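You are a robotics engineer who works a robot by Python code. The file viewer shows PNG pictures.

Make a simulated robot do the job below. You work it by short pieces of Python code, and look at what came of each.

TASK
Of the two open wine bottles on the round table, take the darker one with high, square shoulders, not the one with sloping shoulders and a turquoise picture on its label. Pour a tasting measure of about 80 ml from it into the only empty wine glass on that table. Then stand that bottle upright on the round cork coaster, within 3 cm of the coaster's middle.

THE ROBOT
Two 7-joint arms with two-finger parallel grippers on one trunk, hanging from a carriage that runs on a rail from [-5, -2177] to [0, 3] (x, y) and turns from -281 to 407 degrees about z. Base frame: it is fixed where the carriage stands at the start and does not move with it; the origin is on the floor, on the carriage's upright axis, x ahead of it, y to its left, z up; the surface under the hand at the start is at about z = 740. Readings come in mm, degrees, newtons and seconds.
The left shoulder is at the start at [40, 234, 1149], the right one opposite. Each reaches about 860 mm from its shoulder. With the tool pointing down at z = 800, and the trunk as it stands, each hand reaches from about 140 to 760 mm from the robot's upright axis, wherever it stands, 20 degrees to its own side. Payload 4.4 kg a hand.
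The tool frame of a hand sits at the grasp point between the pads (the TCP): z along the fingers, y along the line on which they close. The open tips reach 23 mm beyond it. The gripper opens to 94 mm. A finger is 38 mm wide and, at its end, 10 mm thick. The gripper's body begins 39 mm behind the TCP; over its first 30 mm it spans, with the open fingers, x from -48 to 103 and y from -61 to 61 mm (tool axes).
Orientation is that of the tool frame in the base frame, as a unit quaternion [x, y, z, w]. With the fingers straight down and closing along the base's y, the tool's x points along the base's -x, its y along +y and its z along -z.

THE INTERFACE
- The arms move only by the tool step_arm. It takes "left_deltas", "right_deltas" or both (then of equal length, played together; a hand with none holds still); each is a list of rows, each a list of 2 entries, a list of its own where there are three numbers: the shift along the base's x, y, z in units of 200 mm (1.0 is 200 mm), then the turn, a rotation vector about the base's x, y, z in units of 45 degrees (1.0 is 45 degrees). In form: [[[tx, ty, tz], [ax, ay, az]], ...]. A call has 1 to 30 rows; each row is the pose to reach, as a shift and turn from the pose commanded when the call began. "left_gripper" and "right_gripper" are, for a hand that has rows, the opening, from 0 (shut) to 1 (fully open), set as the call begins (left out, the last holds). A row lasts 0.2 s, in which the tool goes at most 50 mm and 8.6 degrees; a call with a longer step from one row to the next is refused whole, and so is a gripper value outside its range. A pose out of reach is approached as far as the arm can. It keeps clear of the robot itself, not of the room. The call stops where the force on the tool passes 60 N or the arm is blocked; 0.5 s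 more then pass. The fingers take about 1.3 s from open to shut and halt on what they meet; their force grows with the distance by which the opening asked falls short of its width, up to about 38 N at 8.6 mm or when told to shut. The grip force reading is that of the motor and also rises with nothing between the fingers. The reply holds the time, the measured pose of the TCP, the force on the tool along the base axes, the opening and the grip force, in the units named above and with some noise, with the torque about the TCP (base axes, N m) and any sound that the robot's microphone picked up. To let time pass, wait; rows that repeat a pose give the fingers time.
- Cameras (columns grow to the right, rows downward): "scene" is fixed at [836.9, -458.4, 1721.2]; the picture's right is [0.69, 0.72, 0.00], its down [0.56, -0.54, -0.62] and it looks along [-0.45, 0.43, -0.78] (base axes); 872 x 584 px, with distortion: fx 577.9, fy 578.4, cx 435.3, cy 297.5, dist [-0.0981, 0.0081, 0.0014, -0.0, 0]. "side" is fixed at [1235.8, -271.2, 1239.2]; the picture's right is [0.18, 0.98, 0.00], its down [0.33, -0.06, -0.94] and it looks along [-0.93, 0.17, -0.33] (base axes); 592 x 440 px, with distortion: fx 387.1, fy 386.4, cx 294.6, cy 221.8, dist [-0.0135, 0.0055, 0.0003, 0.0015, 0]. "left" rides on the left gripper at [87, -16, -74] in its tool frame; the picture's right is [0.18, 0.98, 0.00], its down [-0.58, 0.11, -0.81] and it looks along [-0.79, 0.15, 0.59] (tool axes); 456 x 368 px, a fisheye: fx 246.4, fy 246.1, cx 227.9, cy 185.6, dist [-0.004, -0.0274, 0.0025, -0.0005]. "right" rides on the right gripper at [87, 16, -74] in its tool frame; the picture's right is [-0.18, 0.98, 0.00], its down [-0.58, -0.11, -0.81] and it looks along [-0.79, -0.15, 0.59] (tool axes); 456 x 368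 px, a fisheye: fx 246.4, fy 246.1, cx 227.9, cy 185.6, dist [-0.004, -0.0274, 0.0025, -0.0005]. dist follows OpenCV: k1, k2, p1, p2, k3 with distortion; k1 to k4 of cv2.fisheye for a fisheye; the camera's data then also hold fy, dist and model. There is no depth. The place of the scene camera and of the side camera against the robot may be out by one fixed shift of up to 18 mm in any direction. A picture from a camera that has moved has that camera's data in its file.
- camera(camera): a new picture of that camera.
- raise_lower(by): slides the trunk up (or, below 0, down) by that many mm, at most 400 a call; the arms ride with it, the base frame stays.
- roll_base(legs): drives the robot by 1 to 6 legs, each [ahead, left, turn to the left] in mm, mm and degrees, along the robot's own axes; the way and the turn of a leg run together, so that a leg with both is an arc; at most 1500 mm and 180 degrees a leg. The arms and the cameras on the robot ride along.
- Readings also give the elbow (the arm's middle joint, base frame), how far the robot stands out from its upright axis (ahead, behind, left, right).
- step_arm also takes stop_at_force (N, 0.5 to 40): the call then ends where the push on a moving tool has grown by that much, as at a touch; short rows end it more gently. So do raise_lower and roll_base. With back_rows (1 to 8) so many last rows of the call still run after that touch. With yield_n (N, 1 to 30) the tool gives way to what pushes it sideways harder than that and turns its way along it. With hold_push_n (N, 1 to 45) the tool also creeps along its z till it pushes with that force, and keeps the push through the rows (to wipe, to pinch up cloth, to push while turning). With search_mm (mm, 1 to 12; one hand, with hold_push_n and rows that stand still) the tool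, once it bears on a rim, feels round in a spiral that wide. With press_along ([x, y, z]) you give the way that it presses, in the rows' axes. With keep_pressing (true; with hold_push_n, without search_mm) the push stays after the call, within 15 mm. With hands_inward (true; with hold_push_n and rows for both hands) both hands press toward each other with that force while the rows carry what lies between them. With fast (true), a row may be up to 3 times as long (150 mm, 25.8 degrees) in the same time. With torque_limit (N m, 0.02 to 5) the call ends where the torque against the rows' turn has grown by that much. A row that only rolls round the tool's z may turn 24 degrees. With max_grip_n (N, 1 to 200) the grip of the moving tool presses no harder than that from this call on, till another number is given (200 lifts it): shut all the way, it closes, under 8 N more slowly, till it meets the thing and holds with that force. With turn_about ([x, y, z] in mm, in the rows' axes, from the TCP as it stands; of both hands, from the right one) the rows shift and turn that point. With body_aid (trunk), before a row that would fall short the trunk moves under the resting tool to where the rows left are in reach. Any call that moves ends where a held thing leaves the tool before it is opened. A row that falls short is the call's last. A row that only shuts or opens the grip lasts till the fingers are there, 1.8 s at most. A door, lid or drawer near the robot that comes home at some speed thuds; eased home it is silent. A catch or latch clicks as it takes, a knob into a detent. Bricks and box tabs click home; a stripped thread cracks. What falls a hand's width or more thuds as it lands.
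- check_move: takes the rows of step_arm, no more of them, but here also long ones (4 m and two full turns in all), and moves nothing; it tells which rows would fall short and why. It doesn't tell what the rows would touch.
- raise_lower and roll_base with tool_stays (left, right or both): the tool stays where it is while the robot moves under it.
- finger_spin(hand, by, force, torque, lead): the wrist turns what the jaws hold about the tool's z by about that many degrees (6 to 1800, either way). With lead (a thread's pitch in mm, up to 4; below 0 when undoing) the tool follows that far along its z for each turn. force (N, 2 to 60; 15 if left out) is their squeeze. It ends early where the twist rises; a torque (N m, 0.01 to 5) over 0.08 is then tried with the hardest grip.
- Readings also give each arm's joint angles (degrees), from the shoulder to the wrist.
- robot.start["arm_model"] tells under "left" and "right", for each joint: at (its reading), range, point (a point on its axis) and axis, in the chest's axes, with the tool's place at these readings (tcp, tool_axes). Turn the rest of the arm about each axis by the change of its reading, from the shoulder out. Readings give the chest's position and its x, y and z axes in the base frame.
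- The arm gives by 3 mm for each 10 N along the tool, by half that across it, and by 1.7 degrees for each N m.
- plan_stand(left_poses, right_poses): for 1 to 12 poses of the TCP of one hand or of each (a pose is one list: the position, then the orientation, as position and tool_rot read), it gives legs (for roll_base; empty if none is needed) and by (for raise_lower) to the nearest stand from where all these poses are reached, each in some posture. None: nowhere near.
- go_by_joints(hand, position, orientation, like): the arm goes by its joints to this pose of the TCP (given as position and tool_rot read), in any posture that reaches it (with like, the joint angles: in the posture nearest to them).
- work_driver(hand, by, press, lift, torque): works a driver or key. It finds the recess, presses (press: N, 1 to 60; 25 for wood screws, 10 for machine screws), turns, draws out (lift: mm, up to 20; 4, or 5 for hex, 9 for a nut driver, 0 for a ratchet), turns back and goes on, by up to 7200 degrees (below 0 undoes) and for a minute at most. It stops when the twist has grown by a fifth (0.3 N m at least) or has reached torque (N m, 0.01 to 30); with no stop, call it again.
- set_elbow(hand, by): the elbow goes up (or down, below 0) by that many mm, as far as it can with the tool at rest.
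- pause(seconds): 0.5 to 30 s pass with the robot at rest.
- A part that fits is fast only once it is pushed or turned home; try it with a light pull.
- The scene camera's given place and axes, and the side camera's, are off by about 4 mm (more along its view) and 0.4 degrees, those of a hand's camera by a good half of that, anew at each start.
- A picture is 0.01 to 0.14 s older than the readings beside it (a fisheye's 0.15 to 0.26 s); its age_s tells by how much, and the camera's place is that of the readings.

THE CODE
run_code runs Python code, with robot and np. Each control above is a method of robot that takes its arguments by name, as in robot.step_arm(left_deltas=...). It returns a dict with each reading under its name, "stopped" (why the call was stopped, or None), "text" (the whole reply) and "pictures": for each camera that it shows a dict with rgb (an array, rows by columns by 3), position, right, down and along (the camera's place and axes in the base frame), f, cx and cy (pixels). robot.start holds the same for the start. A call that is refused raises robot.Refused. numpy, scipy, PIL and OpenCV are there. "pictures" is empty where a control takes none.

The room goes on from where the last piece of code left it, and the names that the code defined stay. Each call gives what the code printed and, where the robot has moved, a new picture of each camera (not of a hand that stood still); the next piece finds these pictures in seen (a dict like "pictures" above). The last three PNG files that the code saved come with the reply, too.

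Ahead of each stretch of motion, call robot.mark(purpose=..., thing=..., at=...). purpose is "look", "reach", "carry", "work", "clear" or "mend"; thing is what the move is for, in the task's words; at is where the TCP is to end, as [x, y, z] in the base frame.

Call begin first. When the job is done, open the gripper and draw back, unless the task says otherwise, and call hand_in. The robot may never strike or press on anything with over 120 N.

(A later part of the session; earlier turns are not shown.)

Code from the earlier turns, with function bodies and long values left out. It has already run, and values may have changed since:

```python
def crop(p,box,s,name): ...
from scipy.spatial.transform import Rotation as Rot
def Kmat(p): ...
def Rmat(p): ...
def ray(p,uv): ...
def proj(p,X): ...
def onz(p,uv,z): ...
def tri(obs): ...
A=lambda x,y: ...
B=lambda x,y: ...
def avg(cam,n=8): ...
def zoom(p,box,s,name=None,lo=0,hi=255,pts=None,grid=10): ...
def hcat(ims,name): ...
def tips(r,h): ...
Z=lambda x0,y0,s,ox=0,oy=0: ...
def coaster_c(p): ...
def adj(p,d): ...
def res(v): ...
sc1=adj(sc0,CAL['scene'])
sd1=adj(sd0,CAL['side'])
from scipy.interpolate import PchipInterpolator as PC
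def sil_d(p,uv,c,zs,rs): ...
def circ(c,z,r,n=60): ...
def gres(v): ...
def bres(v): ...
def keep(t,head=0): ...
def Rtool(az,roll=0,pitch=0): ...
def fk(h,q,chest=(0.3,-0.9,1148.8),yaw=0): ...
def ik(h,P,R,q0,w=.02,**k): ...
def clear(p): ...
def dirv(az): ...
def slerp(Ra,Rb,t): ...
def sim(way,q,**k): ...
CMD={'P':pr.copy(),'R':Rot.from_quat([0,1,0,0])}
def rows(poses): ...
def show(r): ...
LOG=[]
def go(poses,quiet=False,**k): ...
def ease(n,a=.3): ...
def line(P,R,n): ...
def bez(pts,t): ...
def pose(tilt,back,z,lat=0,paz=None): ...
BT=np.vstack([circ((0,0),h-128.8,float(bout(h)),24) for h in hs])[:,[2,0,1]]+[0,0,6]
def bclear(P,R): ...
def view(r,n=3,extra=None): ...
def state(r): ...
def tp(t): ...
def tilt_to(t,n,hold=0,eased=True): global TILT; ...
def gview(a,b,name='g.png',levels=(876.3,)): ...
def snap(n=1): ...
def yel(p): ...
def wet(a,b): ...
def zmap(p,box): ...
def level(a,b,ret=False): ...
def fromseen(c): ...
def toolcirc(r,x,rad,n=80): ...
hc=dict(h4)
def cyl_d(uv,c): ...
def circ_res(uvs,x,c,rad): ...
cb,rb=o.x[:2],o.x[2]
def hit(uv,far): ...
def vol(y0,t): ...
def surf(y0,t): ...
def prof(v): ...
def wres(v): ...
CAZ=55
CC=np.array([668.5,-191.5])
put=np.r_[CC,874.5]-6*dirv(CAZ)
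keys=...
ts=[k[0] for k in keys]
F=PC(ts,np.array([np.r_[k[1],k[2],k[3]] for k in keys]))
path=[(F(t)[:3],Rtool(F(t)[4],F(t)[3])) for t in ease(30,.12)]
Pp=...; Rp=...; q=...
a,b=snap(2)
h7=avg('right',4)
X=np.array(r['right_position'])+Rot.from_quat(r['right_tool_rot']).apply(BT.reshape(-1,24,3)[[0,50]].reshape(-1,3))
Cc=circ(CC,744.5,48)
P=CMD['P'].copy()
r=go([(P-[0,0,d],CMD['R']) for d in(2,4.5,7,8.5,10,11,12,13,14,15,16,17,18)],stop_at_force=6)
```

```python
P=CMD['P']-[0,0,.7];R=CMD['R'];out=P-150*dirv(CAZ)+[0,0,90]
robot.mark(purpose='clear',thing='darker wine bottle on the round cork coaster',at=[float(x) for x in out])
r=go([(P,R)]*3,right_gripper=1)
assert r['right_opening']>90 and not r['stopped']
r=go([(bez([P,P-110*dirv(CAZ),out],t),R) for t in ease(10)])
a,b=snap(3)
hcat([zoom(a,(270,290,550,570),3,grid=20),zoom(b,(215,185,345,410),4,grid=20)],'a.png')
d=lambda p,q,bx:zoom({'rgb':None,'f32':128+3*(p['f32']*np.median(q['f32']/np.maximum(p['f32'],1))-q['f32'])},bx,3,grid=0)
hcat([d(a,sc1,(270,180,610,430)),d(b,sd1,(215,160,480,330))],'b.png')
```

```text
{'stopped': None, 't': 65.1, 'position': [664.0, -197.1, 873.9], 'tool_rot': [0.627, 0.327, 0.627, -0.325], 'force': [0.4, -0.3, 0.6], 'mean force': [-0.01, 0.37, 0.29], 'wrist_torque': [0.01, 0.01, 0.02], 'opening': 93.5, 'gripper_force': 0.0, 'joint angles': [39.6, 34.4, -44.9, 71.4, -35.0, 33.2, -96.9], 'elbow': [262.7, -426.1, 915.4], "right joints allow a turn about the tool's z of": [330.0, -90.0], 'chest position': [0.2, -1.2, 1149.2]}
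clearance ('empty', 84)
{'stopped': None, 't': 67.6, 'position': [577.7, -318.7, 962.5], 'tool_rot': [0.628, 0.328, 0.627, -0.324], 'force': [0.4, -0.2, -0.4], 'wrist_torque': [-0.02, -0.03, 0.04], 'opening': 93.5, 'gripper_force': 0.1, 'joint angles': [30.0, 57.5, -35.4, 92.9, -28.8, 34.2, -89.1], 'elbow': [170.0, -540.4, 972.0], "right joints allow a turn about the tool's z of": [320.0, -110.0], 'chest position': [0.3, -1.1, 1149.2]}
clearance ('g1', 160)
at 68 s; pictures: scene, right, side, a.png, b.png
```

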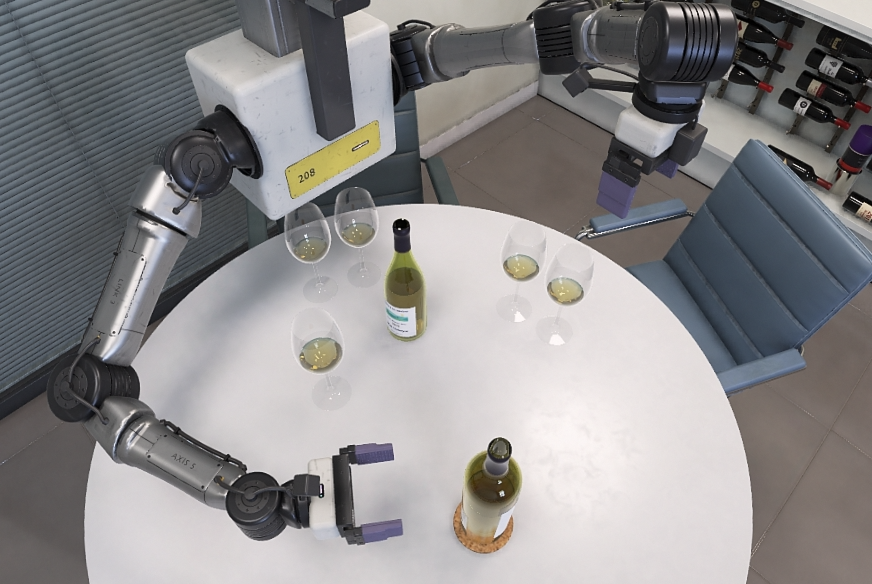

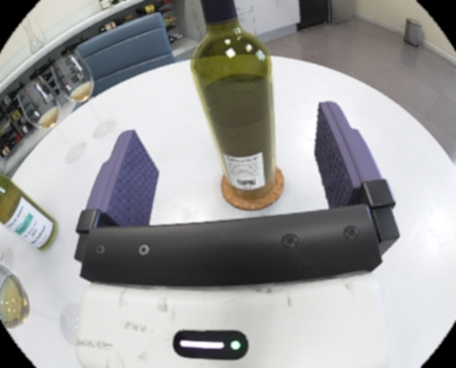

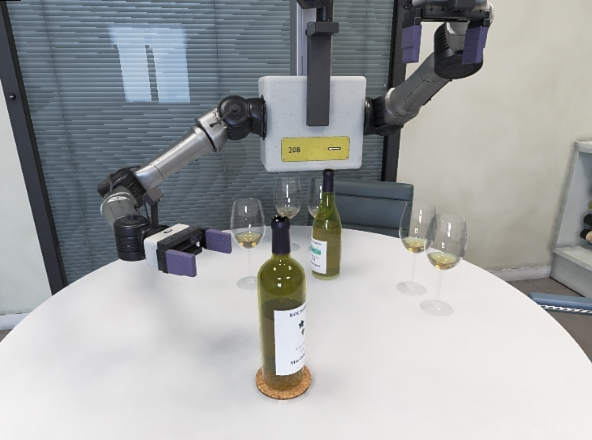

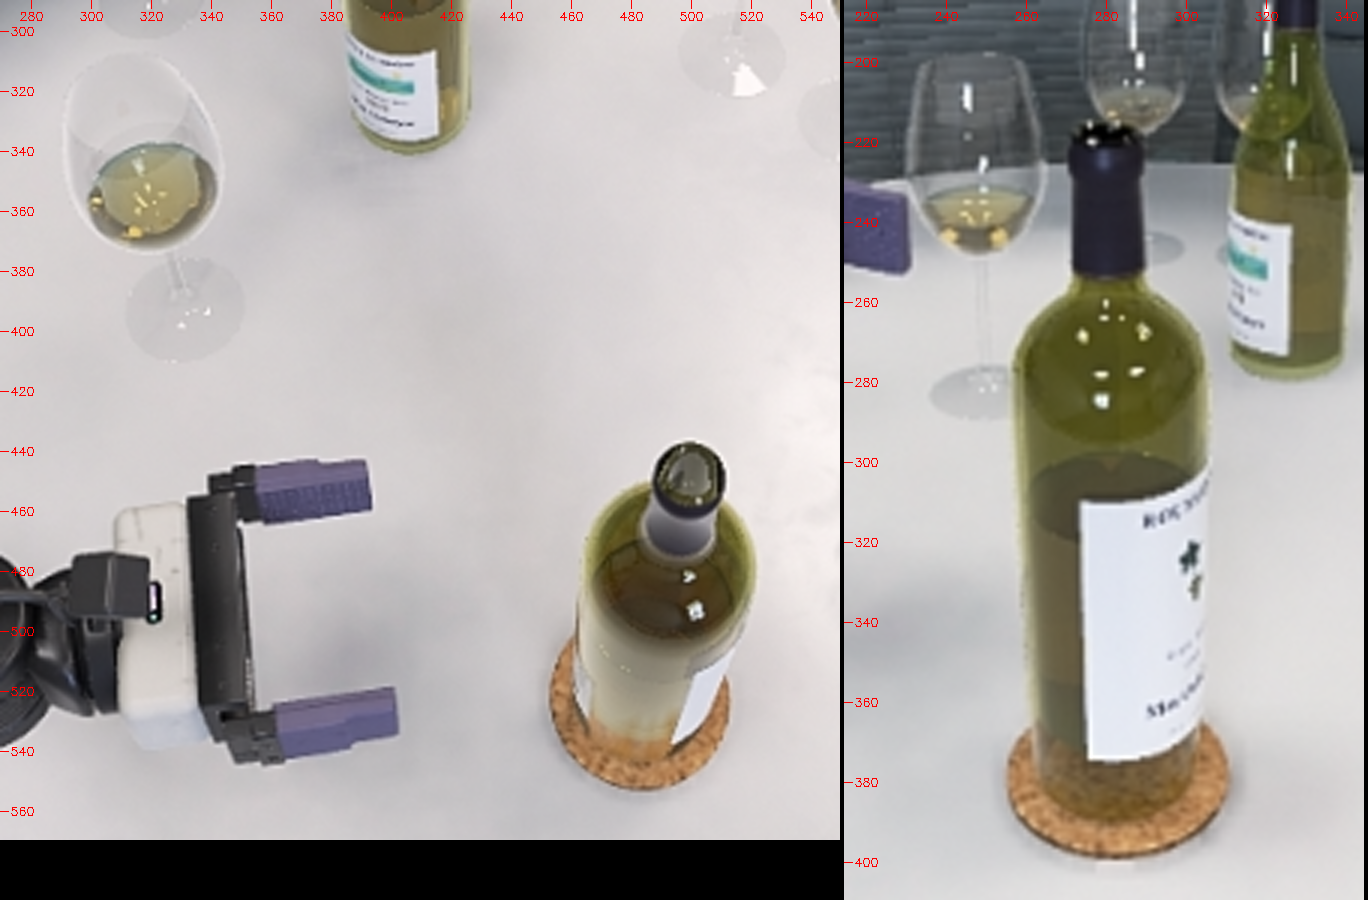

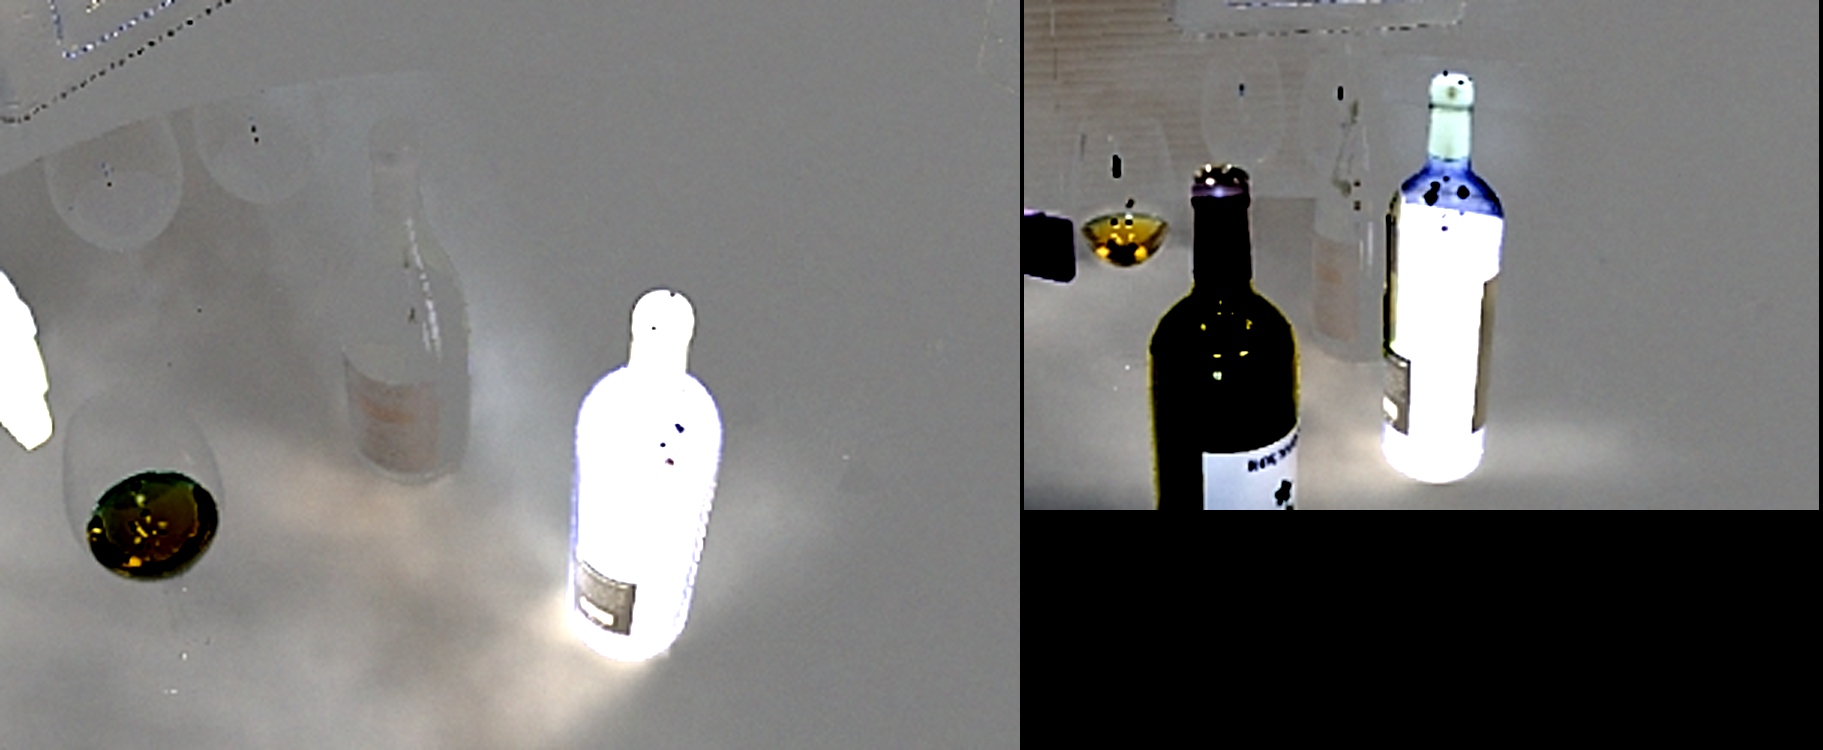

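Request:
hand_in()

```text
Handed in.
```

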